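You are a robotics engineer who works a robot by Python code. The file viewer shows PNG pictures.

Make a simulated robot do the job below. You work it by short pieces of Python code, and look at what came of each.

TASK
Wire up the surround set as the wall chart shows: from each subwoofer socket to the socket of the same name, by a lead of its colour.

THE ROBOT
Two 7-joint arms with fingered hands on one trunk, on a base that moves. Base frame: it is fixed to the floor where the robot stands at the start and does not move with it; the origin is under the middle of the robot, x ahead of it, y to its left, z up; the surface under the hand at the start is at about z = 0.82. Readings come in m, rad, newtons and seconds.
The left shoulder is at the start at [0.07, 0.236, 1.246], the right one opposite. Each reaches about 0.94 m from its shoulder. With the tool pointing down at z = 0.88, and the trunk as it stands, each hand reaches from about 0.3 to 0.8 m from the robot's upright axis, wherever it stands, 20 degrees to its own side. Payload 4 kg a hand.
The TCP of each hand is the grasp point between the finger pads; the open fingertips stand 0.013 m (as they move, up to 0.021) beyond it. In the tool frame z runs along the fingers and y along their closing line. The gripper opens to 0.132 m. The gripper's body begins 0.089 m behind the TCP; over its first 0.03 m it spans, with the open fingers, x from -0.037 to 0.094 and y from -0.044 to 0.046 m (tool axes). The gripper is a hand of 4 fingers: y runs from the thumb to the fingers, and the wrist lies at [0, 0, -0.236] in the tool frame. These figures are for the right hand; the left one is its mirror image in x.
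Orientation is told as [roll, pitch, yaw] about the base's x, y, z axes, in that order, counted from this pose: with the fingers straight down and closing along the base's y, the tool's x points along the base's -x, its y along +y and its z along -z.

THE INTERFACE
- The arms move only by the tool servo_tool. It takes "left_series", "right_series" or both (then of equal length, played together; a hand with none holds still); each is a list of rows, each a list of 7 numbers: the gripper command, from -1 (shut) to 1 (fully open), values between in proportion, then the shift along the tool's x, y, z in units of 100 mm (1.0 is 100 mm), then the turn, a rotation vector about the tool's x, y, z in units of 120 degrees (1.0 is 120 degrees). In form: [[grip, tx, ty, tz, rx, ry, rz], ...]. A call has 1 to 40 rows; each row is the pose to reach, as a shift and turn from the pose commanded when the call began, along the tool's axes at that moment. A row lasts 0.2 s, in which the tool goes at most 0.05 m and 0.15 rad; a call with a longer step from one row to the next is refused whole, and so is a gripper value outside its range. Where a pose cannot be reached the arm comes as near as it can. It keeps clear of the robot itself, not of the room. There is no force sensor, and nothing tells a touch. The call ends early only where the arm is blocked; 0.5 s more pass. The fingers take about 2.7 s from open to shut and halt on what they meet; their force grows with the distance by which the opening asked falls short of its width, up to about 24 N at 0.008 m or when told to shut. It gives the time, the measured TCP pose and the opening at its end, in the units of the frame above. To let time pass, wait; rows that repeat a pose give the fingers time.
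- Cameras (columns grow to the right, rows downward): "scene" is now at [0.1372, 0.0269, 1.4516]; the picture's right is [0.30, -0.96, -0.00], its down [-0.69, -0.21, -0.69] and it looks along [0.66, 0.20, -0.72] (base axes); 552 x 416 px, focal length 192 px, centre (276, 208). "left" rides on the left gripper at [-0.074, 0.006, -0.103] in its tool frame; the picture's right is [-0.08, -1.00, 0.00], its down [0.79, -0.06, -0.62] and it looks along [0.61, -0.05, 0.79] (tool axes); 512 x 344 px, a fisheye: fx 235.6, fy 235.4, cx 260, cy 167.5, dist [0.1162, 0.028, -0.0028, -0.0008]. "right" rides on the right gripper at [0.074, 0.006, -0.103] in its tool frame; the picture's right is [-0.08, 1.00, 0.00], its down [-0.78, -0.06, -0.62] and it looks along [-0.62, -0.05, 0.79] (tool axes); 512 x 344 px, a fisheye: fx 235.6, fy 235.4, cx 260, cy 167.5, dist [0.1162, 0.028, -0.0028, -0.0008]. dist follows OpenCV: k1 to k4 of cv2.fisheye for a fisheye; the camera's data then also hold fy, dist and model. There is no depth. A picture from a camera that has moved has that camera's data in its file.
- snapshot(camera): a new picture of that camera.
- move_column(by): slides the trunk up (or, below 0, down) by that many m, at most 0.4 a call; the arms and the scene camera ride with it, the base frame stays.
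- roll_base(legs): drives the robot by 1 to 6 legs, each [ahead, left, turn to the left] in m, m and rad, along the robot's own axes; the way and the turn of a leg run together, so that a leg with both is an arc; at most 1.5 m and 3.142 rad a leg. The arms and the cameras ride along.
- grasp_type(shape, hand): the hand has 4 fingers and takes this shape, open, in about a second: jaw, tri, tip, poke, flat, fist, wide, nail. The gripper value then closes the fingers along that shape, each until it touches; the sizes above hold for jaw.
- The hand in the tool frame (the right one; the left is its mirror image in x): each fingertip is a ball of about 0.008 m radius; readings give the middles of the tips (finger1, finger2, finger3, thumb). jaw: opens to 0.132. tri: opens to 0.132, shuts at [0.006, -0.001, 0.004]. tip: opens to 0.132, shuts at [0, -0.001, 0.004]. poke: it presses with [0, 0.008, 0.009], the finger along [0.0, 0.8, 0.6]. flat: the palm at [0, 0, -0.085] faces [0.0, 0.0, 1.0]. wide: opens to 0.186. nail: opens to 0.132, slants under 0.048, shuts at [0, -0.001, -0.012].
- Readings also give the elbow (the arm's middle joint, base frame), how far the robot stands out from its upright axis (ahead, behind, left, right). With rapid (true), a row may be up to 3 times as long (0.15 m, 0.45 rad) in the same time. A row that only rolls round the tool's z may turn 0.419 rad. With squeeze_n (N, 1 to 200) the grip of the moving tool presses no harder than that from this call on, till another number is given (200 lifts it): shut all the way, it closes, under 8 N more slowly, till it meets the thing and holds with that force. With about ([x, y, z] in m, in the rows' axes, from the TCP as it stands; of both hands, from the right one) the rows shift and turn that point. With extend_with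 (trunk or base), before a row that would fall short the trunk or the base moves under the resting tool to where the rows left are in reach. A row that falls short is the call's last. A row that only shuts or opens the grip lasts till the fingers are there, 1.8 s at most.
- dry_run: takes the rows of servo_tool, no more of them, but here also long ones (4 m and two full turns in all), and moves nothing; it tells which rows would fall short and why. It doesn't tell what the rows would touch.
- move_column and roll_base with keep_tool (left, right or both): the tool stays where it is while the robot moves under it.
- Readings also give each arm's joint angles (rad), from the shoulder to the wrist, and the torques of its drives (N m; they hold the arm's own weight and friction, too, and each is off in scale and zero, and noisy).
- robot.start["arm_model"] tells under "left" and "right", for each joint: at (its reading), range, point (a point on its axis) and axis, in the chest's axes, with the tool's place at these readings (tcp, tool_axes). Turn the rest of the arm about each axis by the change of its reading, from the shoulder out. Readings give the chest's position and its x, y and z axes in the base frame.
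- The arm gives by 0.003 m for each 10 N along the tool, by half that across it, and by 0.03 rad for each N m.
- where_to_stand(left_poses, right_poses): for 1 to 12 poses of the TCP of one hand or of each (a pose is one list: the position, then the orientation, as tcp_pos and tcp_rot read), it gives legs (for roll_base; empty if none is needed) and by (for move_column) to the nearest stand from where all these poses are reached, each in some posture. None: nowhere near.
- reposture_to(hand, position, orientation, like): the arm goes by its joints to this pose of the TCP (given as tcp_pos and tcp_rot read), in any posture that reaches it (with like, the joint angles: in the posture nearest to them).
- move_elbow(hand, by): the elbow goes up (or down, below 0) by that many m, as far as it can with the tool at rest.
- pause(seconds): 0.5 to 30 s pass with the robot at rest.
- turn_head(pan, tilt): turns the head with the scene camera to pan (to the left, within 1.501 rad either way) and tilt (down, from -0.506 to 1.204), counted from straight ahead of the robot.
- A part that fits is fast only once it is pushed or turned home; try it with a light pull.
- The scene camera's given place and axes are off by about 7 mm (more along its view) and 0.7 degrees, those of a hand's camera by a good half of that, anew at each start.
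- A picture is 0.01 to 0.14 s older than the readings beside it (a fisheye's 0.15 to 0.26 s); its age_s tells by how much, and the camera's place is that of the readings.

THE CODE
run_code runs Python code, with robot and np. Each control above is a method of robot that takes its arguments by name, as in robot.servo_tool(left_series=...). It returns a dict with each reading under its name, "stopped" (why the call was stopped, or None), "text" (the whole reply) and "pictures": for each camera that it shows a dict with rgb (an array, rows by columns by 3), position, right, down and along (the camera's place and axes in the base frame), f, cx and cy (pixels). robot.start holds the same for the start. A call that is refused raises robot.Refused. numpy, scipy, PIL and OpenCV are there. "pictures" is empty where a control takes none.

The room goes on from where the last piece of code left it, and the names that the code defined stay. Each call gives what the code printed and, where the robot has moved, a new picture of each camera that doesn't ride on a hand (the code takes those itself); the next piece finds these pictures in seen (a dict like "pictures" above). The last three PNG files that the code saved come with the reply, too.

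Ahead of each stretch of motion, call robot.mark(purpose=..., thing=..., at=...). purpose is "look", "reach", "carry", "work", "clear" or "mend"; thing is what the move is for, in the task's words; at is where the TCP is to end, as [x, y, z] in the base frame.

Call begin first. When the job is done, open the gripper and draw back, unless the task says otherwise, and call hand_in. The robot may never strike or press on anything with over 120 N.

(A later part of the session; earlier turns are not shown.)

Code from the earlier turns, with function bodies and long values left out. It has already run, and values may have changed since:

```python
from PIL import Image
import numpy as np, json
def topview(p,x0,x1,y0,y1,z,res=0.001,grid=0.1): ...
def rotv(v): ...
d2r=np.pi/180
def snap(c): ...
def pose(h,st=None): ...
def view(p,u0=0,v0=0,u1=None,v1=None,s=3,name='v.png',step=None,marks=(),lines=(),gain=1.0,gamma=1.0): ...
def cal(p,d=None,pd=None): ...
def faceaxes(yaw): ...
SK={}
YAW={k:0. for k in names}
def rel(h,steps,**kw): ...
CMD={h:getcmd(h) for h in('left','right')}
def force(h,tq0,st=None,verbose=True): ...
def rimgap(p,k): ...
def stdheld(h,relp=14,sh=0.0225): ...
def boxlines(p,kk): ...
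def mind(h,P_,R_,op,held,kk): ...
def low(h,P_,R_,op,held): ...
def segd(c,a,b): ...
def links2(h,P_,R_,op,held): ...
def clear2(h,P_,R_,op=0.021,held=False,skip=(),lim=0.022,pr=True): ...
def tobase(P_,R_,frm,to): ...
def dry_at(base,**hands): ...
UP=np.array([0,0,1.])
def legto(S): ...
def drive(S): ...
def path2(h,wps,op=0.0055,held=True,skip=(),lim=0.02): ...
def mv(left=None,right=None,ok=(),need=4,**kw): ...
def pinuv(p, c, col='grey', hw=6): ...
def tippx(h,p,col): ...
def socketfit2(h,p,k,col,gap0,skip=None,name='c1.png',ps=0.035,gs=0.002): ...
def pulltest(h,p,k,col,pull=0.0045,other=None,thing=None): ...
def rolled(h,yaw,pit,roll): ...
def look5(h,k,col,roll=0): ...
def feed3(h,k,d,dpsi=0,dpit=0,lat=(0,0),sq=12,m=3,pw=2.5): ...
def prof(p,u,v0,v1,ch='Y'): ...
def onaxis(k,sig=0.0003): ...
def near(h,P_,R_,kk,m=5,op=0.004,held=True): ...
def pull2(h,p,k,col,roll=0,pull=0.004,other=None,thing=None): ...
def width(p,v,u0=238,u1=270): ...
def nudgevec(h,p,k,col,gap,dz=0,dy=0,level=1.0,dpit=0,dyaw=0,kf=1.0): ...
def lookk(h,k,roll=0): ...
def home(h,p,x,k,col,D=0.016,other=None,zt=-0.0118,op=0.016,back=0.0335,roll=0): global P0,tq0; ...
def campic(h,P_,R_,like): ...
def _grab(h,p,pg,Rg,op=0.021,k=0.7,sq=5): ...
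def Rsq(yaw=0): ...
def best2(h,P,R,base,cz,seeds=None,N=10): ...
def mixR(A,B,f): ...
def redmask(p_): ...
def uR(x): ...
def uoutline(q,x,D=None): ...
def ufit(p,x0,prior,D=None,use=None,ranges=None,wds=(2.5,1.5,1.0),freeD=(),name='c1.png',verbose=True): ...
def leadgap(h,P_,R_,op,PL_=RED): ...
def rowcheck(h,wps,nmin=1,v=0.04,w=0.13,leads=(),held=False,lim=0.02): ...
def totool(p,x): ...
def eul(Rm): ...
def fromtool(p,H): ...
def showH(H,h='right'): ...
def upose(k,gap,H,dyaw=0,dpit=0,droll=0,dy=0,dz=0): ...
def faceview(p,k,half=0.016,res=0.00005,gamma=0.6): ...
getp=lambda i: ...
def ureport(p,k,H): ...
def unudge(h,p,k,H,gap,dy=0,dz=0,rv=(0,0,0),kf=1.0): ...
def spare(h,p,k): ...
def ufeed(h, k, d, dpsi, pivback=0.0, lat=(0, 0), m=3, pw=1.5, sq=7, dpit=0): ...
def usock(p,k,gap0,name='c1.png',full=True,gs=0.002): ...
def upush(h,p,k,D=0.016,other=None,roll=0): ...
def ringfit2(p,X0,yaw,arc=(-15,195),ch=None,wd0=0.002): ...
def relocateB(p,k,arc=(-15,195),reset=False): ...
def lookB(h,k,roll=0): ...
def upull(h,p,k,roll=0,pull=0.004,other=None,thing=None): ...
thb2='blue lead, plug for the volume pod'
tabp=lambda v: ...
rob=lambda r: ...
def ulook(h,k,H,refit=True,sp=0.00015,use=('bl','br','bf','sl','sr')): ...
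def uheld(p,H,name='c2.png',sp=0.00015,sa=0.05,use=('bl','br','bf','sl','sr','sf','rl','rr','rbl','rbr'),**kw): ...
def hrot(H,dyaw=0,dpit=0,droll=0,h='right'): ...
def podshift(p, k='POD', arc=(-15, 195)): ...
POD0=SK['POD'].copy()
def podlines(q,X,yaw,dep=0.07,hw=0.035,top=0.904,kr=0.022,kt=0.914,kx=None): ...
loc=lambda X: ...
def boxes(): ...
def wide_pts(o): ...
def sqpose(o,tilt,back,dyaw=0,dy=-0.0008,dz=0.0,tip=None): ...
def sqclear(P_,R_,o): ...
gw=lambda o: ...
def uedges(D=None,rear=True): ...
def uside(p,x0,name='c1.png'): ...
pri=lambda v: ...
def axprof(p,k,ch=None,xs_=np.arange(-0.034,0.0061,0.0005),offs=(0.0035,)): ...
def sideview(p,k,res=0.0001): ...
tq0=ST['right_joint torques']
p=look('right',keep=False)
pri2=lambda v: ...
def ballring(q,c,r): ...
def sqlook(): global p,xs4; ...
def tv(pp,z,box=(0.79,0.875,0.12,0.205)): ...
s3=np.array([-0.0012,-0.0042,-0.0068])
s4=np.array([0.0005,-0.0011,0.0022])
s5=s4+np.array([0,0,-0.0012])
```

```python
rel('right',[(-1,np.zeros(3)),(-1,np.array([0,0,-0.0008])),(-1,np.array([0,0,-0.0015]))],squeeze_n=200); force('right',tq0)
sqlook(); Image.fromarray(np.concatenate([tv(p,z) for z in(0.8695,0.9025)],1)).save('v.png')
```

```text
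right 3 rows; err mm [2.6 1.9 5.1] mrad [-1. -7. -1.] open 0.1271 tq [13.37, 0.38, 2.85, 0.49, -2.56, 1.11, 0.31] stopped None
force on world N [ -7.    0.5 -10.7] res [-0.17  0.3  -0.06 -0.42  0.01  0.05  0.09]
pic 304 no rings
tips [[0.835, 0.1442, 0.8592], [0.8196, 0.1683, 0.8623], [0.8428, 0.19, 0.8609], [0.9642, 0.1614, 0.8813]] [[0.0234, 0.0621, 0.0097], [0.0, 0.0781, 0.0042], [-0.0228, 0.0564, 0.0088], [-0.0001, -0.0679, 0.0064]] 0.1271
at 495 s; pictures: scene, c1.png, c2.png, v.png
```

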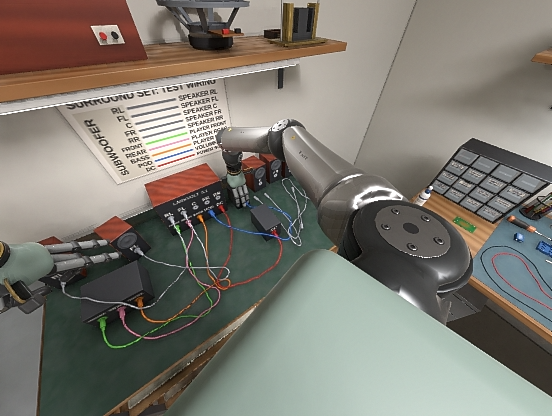

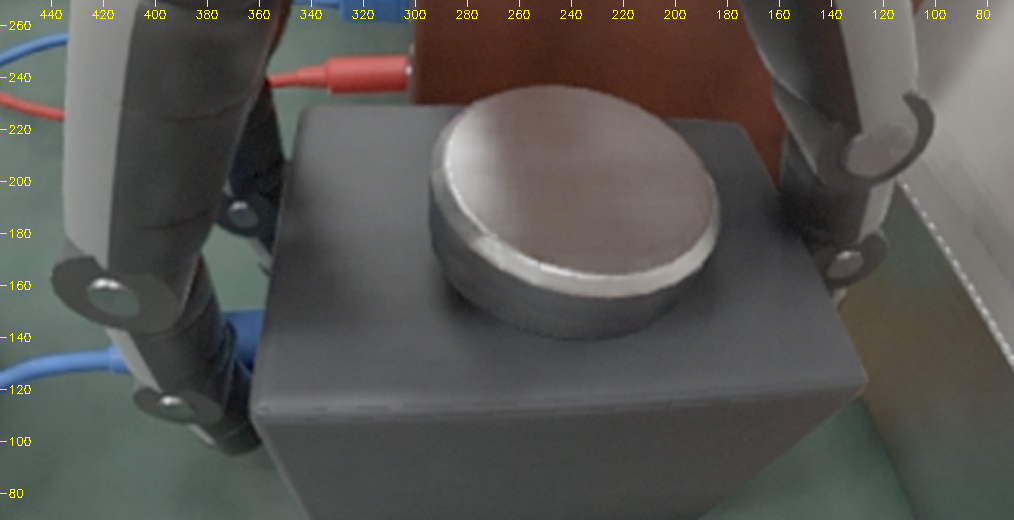

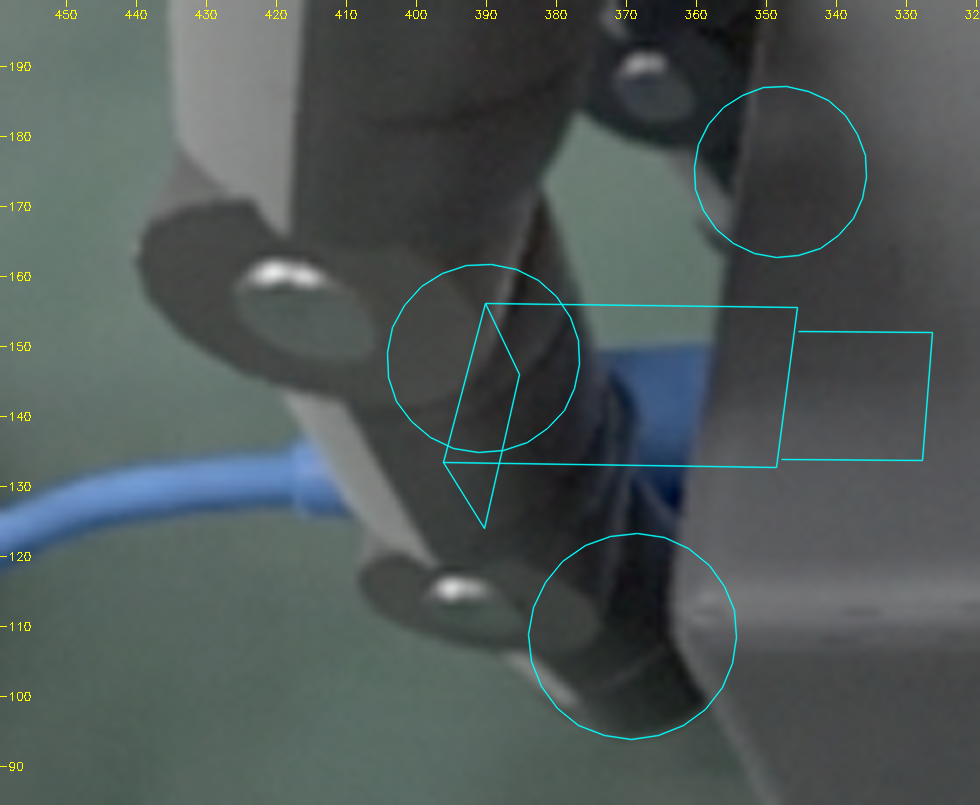

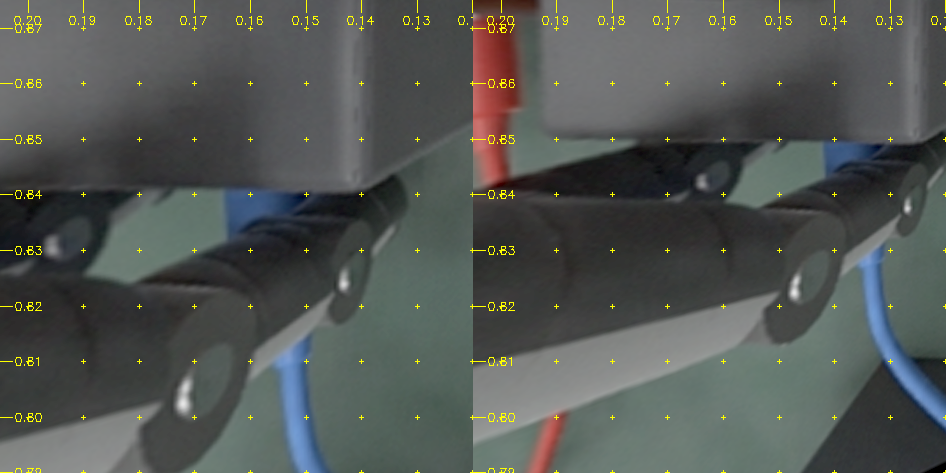

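```python
robot.mark(purpose='mend',thing=thb2,at=[float(a) for a in CMD['right'][0]+np.array([-0.001,0.002,0])])
s3=np.array([-0.0012,0.0022,0.0006])
rel('right',[(gw(0.154),np.zeros(3)),(gw(0.154),np.zeros(3)),(gw(0.154),s3*np.array([1,0,1])),(gw(0.154),s3*np.array([1,0.5,1])),(gw(0.154),s3),(gw(0.154),s3)],squeeze_n=200); force('right',tq0)
sqlook(); Image.fromarray(np.concatenate([tv(p,z) for z in(0.8695,0.9025)],1)).save('v.png')
```

```text
right 6 rows; err mm [ 0.7 -0.5 -1.4] mrad [-6. -4. -4.] open 0.1553 tq [23.53, -0.38, 7.1, -0.97, -0.21, 0.36, 0.37] stopped None
force on world N [-0.6  0.2  1.5] res [-0.26  0.5   0.46  0.43 -0.   -0.03  0.15]
pic 305 no rings
tips [[0.8086, 0.1468, 0.8596], [0.8005, 0.1704, 0.8665], [0.8122, 0.1935, 0.8612], [0.9775, 0.1619, 0.8889]] [[0.0228, 0.0841, 0.0011], [-0.0003, 0.0923, -0.0071], [-0.024, 0.0826, -0.0004], [-0.0007, -0.0863, -0.0039]] 0.1553
at 499 s; pictures: scene, c1.png, c2.png, v.png
```

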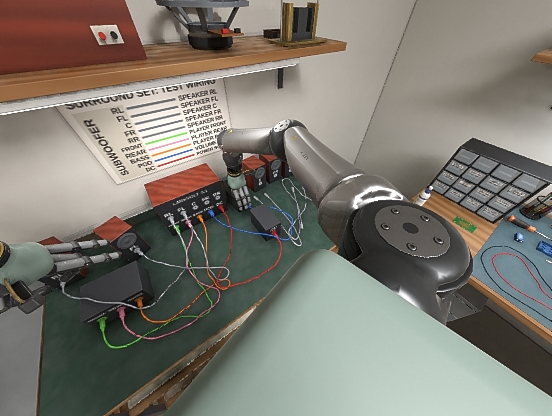

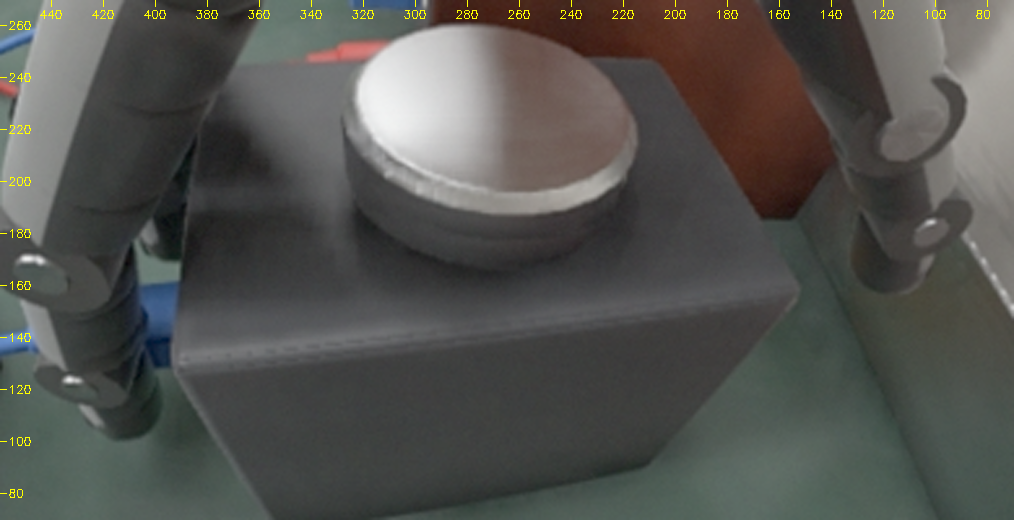

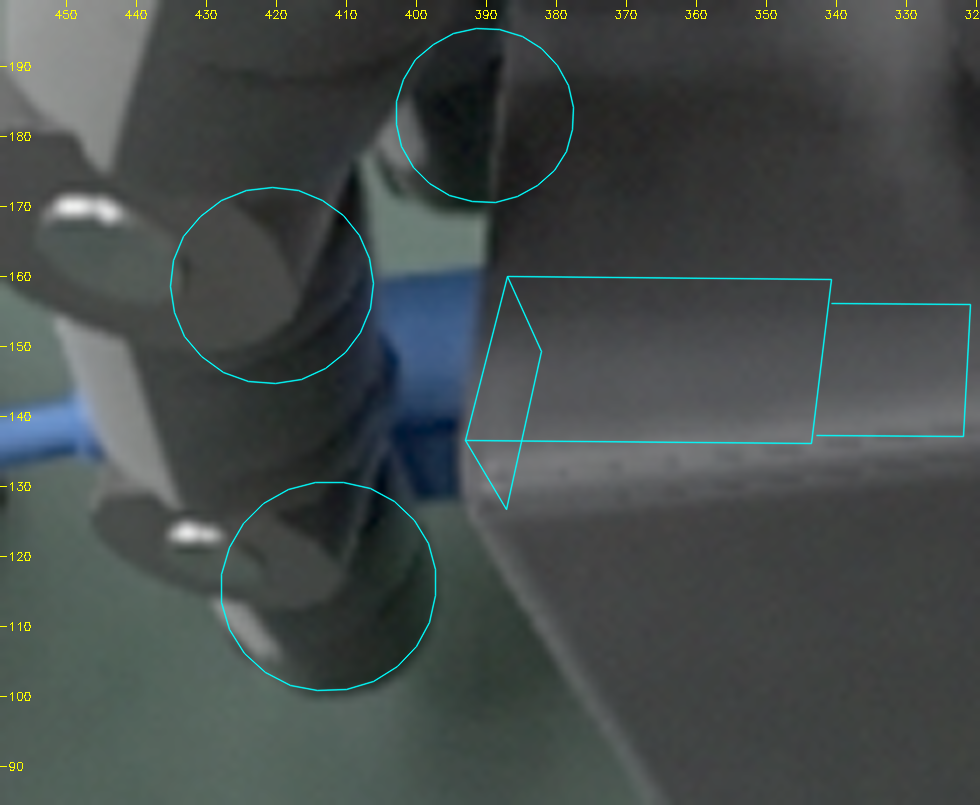

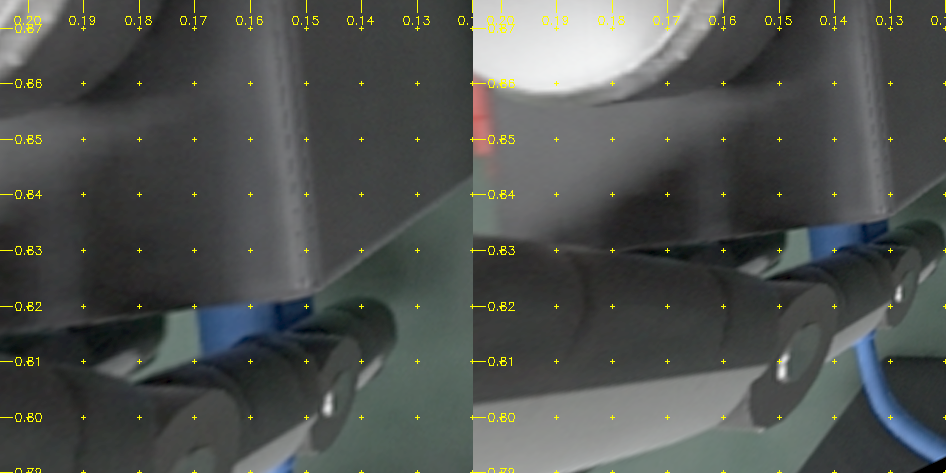

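```python
c0,Rc=CMD['right']; piv=Rc@np.array([0.0115,0.085,-0.002]); rv=UP*5*d2r; sh=np.array([-0.020,0.0005,0.0022]); g=gw(0.154)
robot.mark(purpose='mend',thing=thb2,at=[float(a) for a in c0+sh])
rel('right',[(g,sh*f+piv-rotv(rv*f)@piv,rv*f) for f in(0.2,0.5,0.8,1)],squeeze_n=200); force('right',tq0)
sqlook(); Image.fromarray(np.concatenate([tv(p,z,(0.77,0.855,0.12,0.205)) for z in(0.8695,0.9025)],1)).save('v.png')
```

```text
right 4 rows; err mm [-1.  -1.4 -0.8] mrad [-6. -2. -6.] open 0.1521 tq [22.03, -1.81, 8.2, -0.63, -0.13, 0.68, 0.25] stopped None
force on world N [-0.7  1.6  1. ] res [-1.38 -0.03  1.21  0.06 -0.04 -0.07  0.03]
pic 306 no rings
tips [[0.7955, 0.147, 0.8582], [0.7878, 0.169, 0.8644], [0.7851, 0.1923, 0.8638], [0.9553, 0.174, 0.8894]] [[0.0222, 0.0765, 0.0059], [-0.0001, 0.0826, -0.0013], [-0.0234, 0.0845, -0.0011], [0.0006, -0.0869, -0.0027]] 0.1521
at 501 s; pictures: scene, c1.png, c2.png, v.png
```

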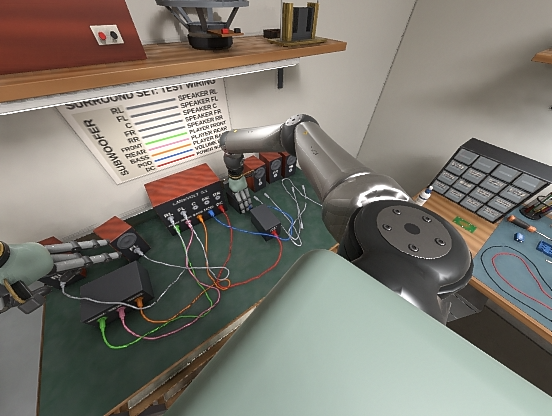

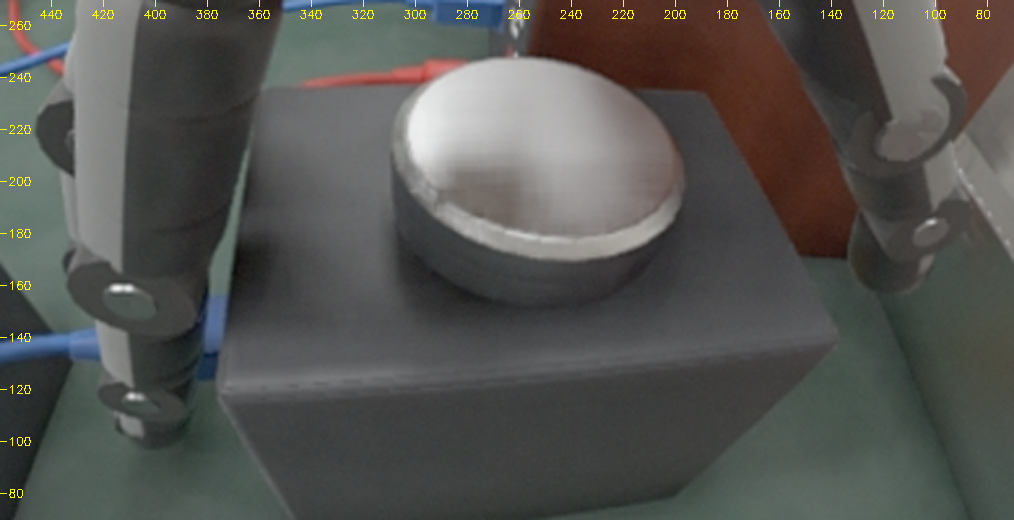

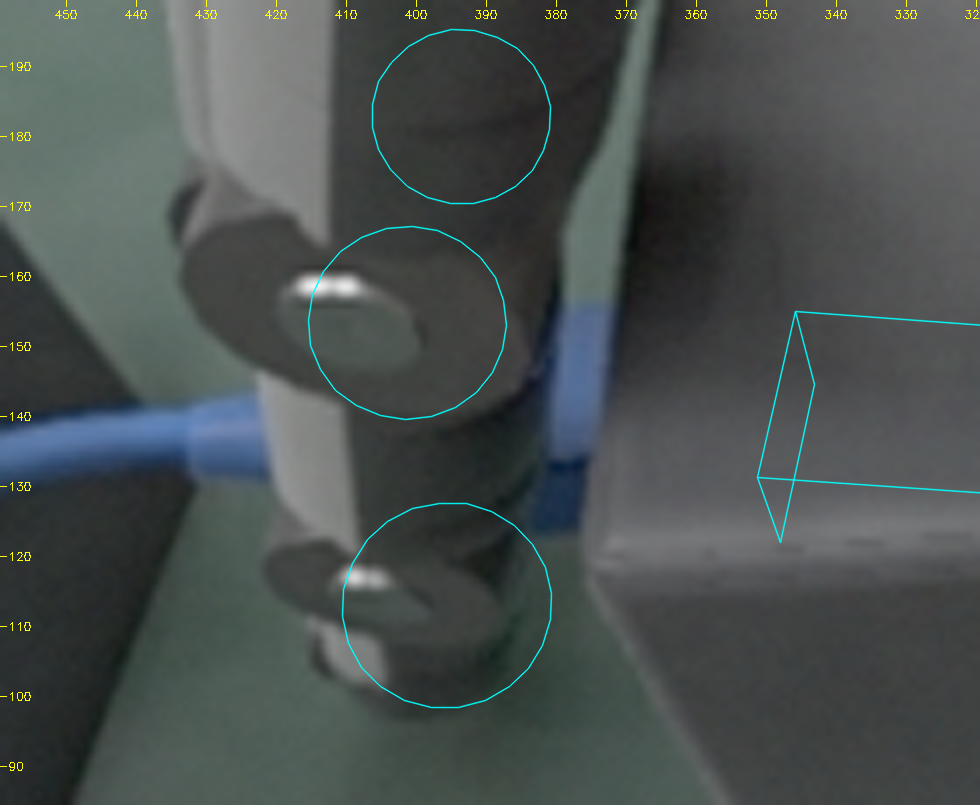

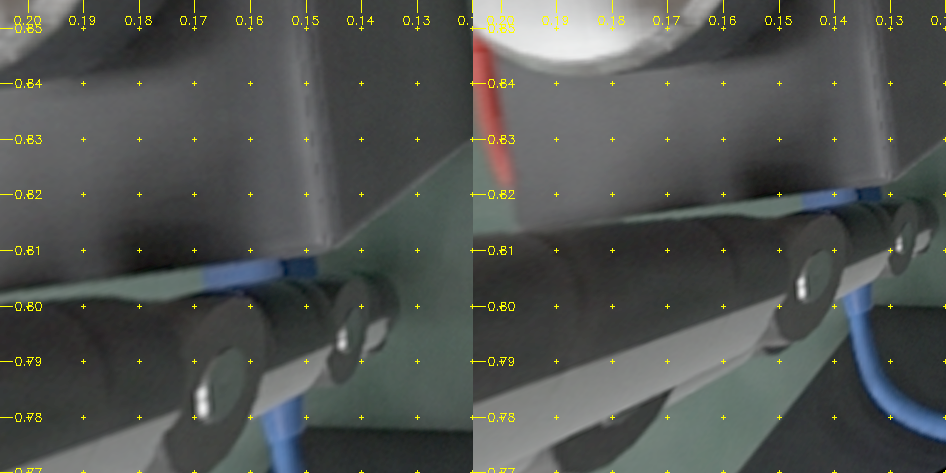

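```python
robot.mark(purpose='work',thing=thb2,at=[float(a) for a in CMD['right'][0]+np.array([0.008,0,0.003])])
s4=np.array([0.008,0.0005,0.0035])
rel('right',[(gw(0.147),s4*0.3),(gw(0.140),s4*0.7),(gw(0.133),s4),(gw(0.125),s4),(-1,s4),(-1,s4+np.array([0.002,0,-0.001]))],squeeze_n=200); force('right',tq0)
sqlook(); Image.fromarray(np.concatenate([tv(p,z,(0.77,0.855,0.12,0.205)) for z in(0.8695,0.9025)],1)).save('v.png')
```

```text
right 6 rows; err mm [-0.5  1.4  1.1] mrad [-3.  5. -2.] open 0.1193 tq [20.98, -0.19, 6.21, -1.74, -0.52, 0.1, 0.24] stopped None
force on world N [-0.7 -1.3 -1.7] res [-0.8  -0.18  0.73 -0.14 -0.03 -0.04  0.02]
pic 307 no rings
tips [[0.827, 0.151, 0.8646], [0.8055, 0.1721, 0.8652], [0.8172, 0.1962, 0.8625], [0.939, 0.1774, 0.8796]] [[0.0226, 0.0559, 0.0067], [0.0007, 0.0763, 0.0033], [-0.0229, 0.0642, 0.0076], [0.0005, -0.058, 0.0069]] 0.1193
at 503 s; pictures: scene, c1.png, c2.png, v.png
```

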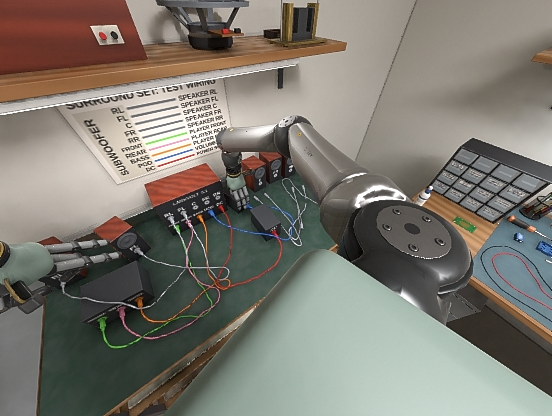

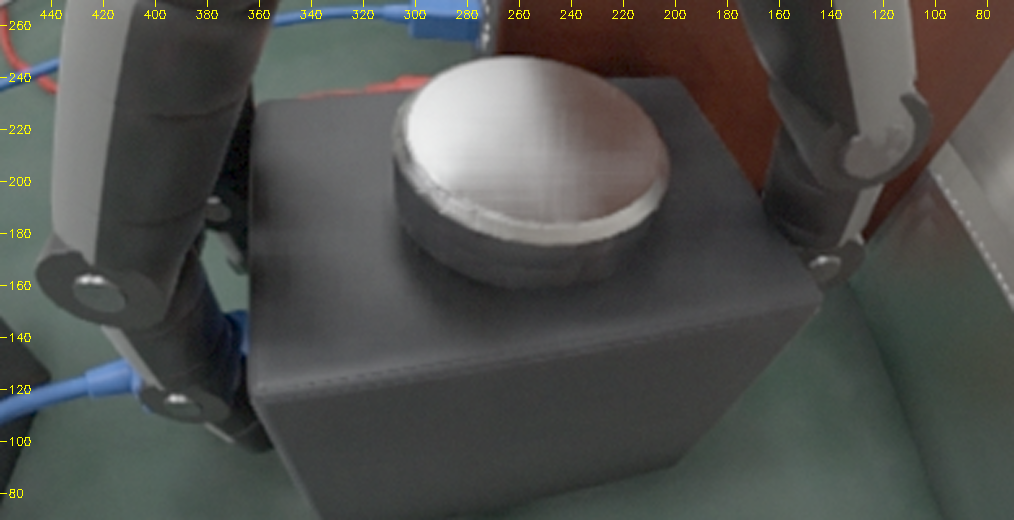

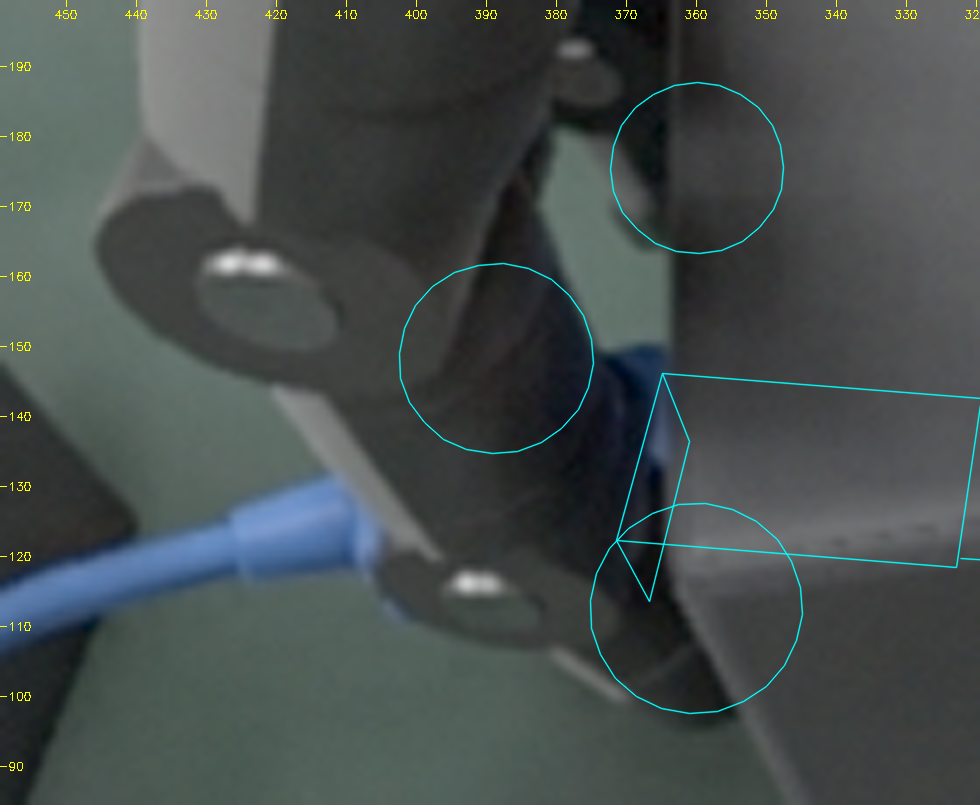

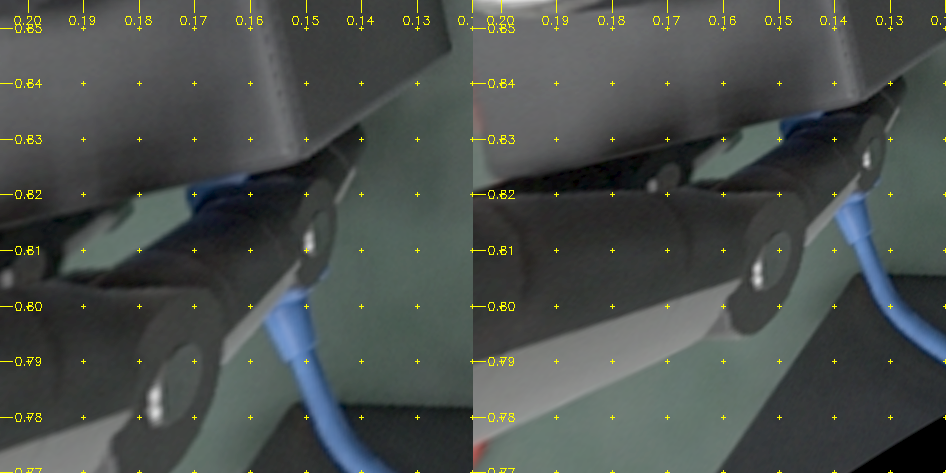

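```python
def podpose(p,x0,name='v.png',top=0.9025):
    # fit the pod's top outline
    q=cal(p); I=np.sqrt(p['rgb'].astype(float)).mean(2); x=np.array(x0,float)
    def seg(x,a,b,t): n,e1,e2=faceaxes(x[2]); c=np.array([x[0],x[1],top]); w=np.array(a)*(1-t)+np.array(b)*t; return c+n*w[0]+e1*w[1]
    return x
c0,Rc=CMD['right']; ctr=np.array([0.878,0.179,c0[2]]); rv=-UP*14*d2r; tr=np.array([-0.002,-0.022,0.0003])
robot.mark(purpose='mend',thing='volume pod',at=[float(a) for a in c0+tr])
st=[(-1,tr*f+(ctr-c0)-rotv(rv*f)@(ctr-c0),rv*f) for f in(0.12,0.35,0.62,0.86,1)]
Pn=c0+st[-1][1]; Rn=rotv(rv)@Rc; sv=SK['POD'].copy(); sqclear(Pn,Rn,0.12)
rel('right',st,squeeze_n=200); force('right',tq0)
sqlook(); Image.fromarray(np.concatenate([tv(p,z,(0.77,0.94,0.10,0.205)) for z in(0.8642,0.9025)],1)).save('v.png')
```

```text
o 0.120 thumb tip [0.9462 0.1364 0.8818] {'POD:f3_0.50': 18.9, 'POD:th_0.90': -22.1, 'knob:th_0.65': -10.2}
right 5 rows; err mm [0.8 1.2 0.1] mrad [-5.  4. -3.] open 0.1157 tq [19.73, 1.73, 5.63, -1.54, -1.05, 0.04, 0.14] stopped None
force on world N [-2.3 -2.1 -2.4] res [-0.96  0.89  0.94  0.21 -0.   -0.02 -0.08]
pic 308 no rings
tips [[0.8211, 0.1415, 0.8639], [0.8047, 0.1676, 0.8645], [0.8232, 0.1882, 0.8624], [0.9364, 0.1404, 0.8799]] [[0.0228, 0.0552, 0.007], [0.0007, 0.0763, 0.0033], [-0.0233, 0.0629, 0.0072], [0.0002, -0.059, 0.0065]] 0.1157
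at 505 s; pictures: scene, c1.png, c2.png, v.png
```

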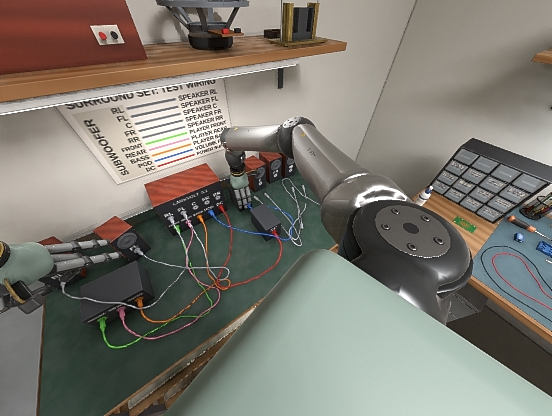

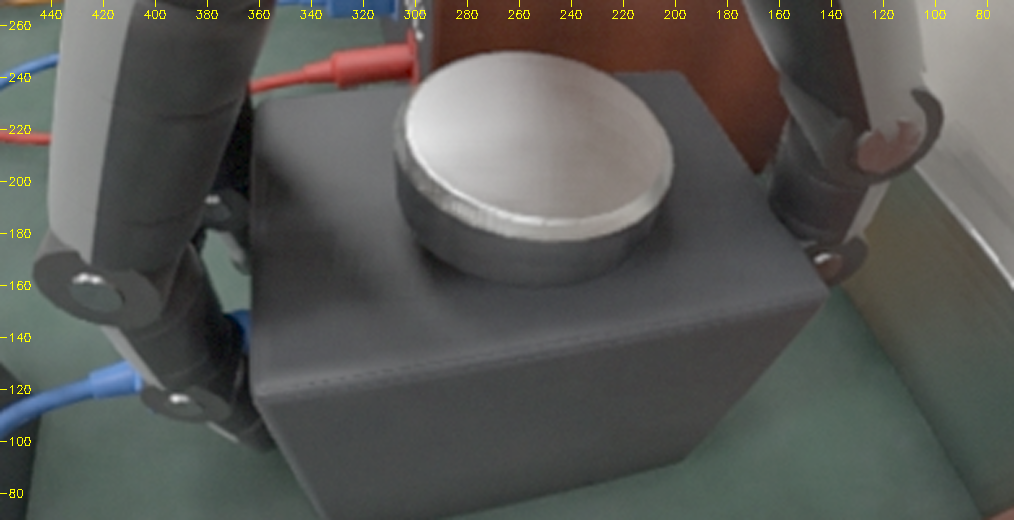

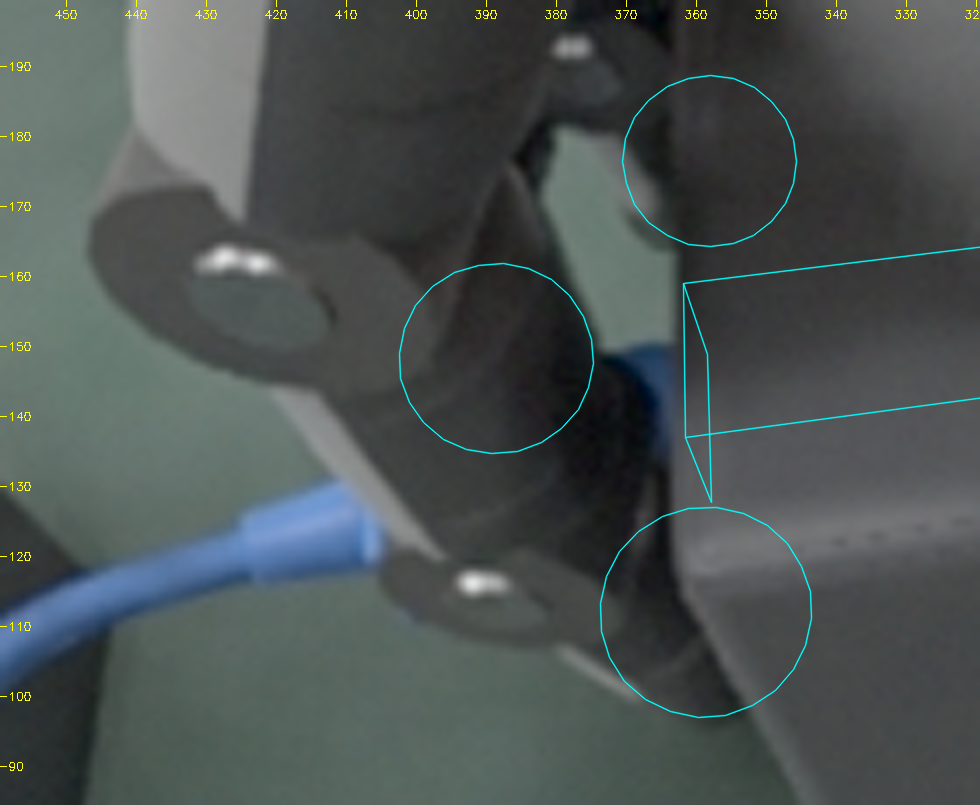

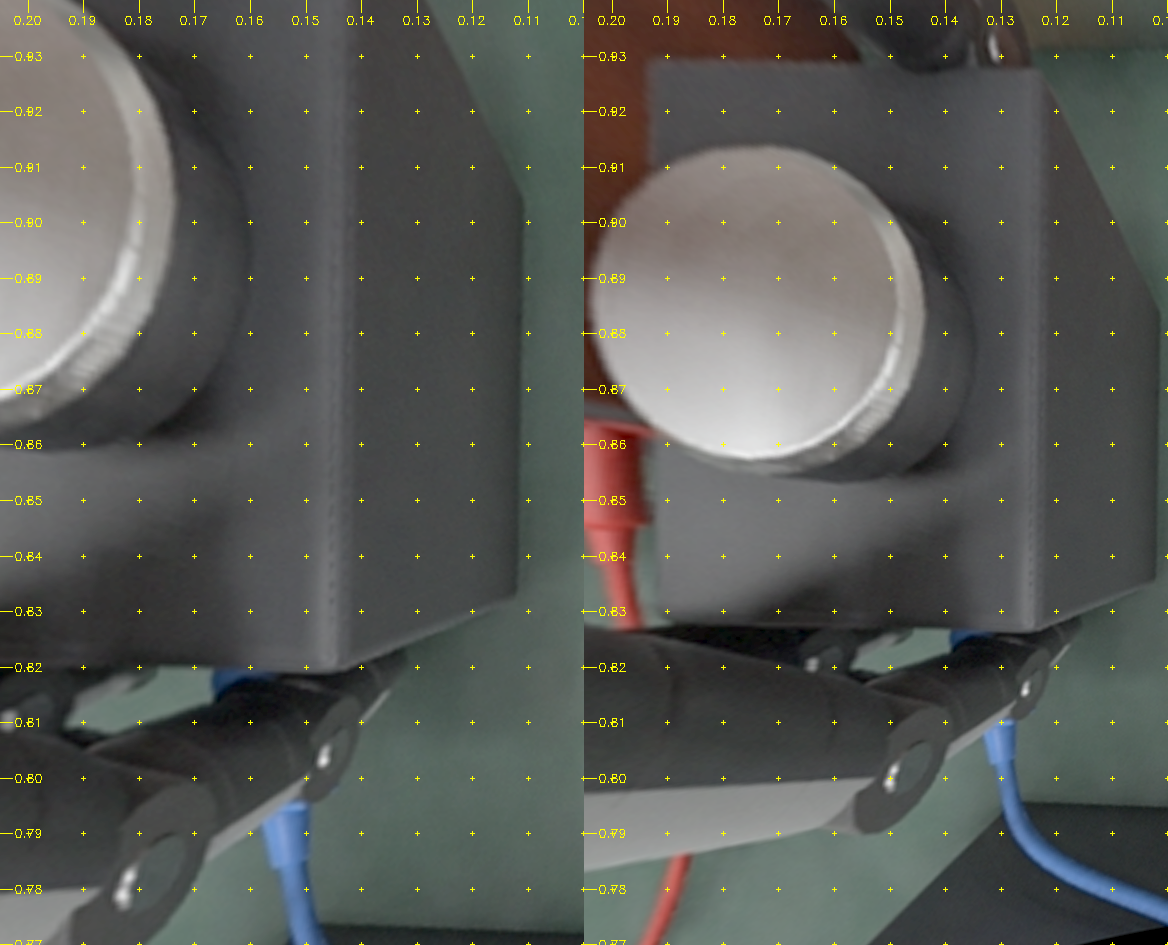

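```python
SK['POD']=np.array([0.8273,0.158,POD0[2]]); YAW['POD']=-1.3*d2r
rel('right',[(-1,np.zeros(3))]*3,squeeze_n=1); force('right',tq0)
sqlook(); Image.fromarray(np.concatenate([tv(p,z,(0.77,0.94,0.10,0.205)) for z in(0.8642,0.9025)],1)).save('v.png')
```

```text
right 3 rows; err mm [1.4 1.5 1. ] mrad [-5.  4. -4.] open 0.1214 tq [20.11, 1.18, 6.14, -0.69, -0.94, 0.06, 0.13] stopped None
force on world N [-2.1 -1.6 -1.9] res [-0.95  0.7   1.14  0.92 -0.02 -0.09 -0.09]
pic 309 no rings
tips [[0.8194, 0.1415, 0.863], [0.8046, 0.1678, 0.8649], [0.8209, 0.1882, 0.8635], [0.9443, 0.139, 0.8833]] [[0.023, 0.0571, 0.0083], [0.0003, 0.0766, 0.0035], [-0.023, 0.0651, 0.0064], [-0.0004, -0.0672, 0.0048]] 0.1214
at 506 s; pictures: scene, c1.png, c2.png, v.png
```

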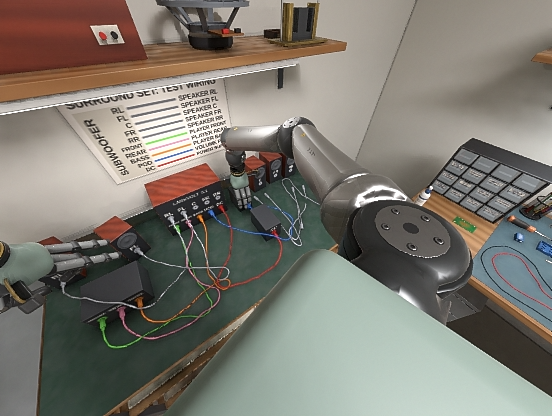

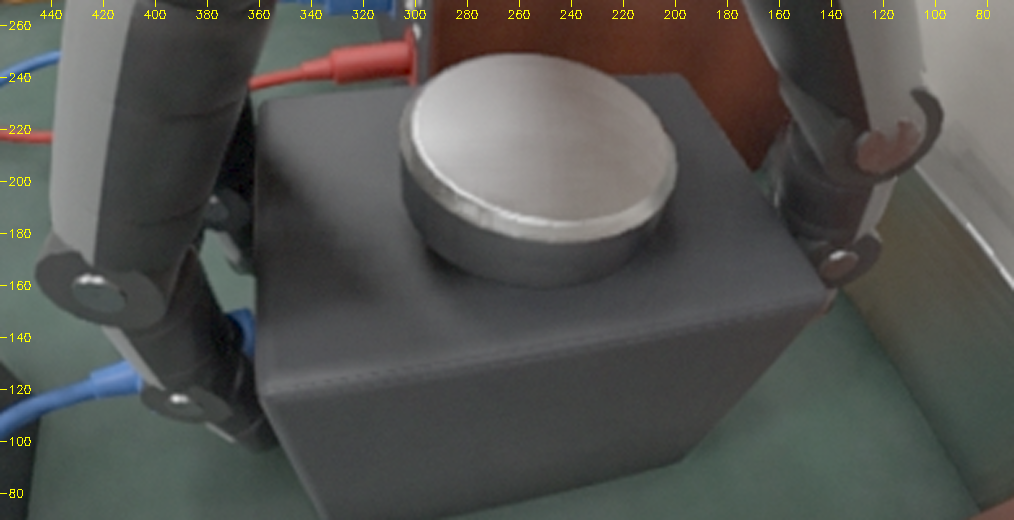

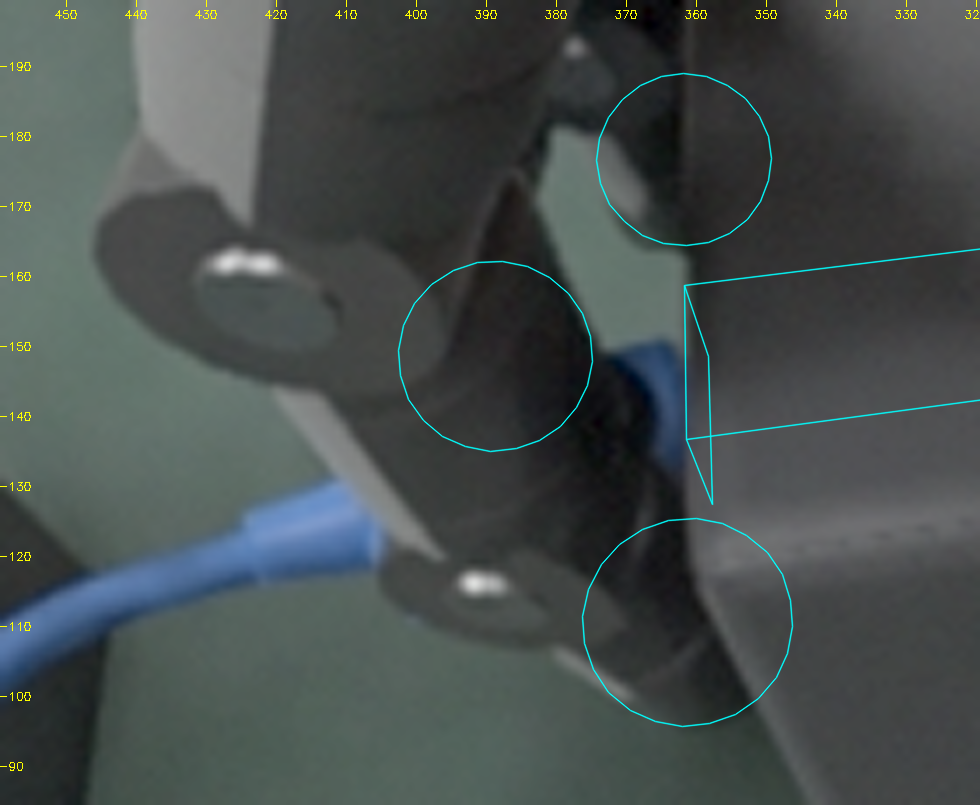

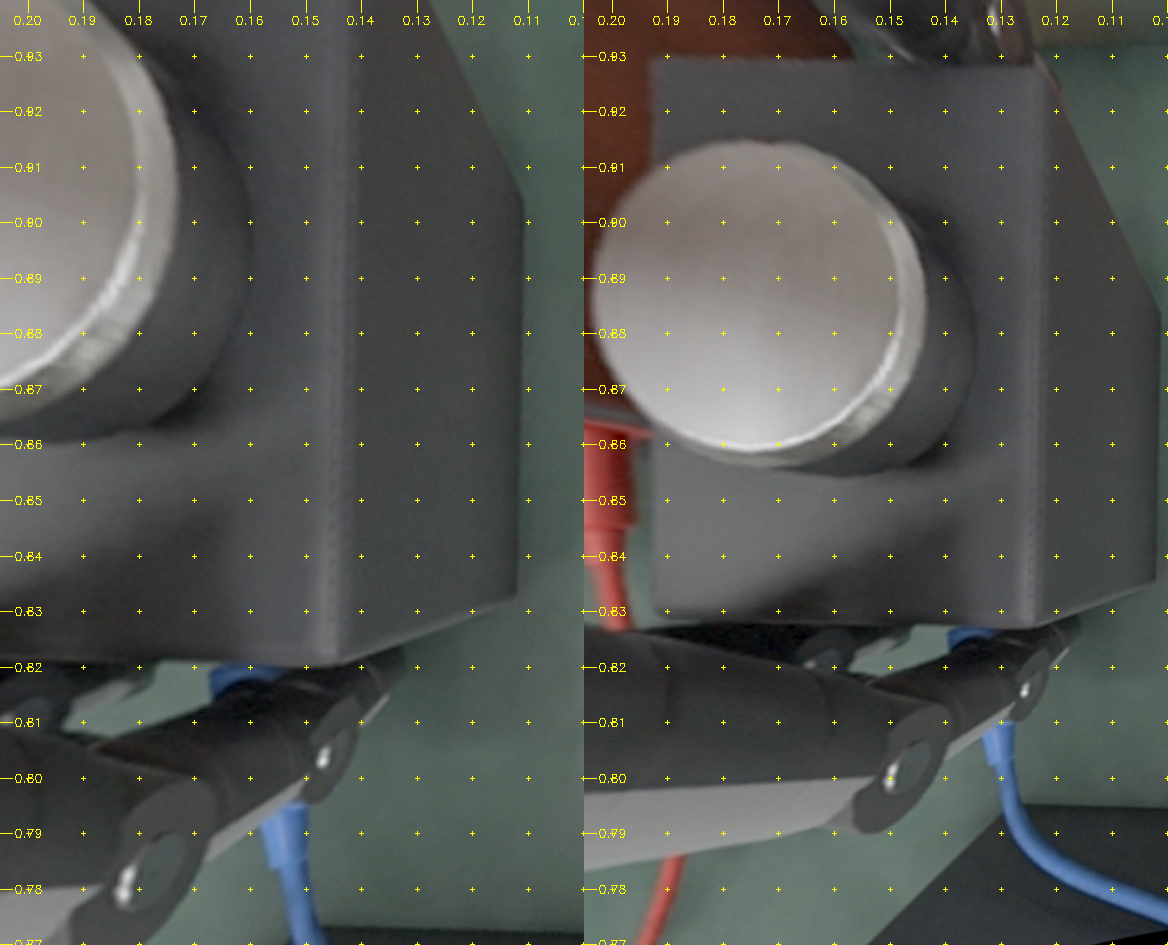

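```python
ps=snap('scene'); view(ps,0,0,552,416,2.2,'c1.png',gamma=0.8)
pr_=snap('right'); view(pr_,0,0,512,344,2.2,'c2.png',gamma=0.7)
pl_=snap('left'); view(pl_,0,0,512,344,2.2,'c3.png',gamma=0.7)
```

```text
at 506 s; pictures: c1.png, c2.png, c3.png
```

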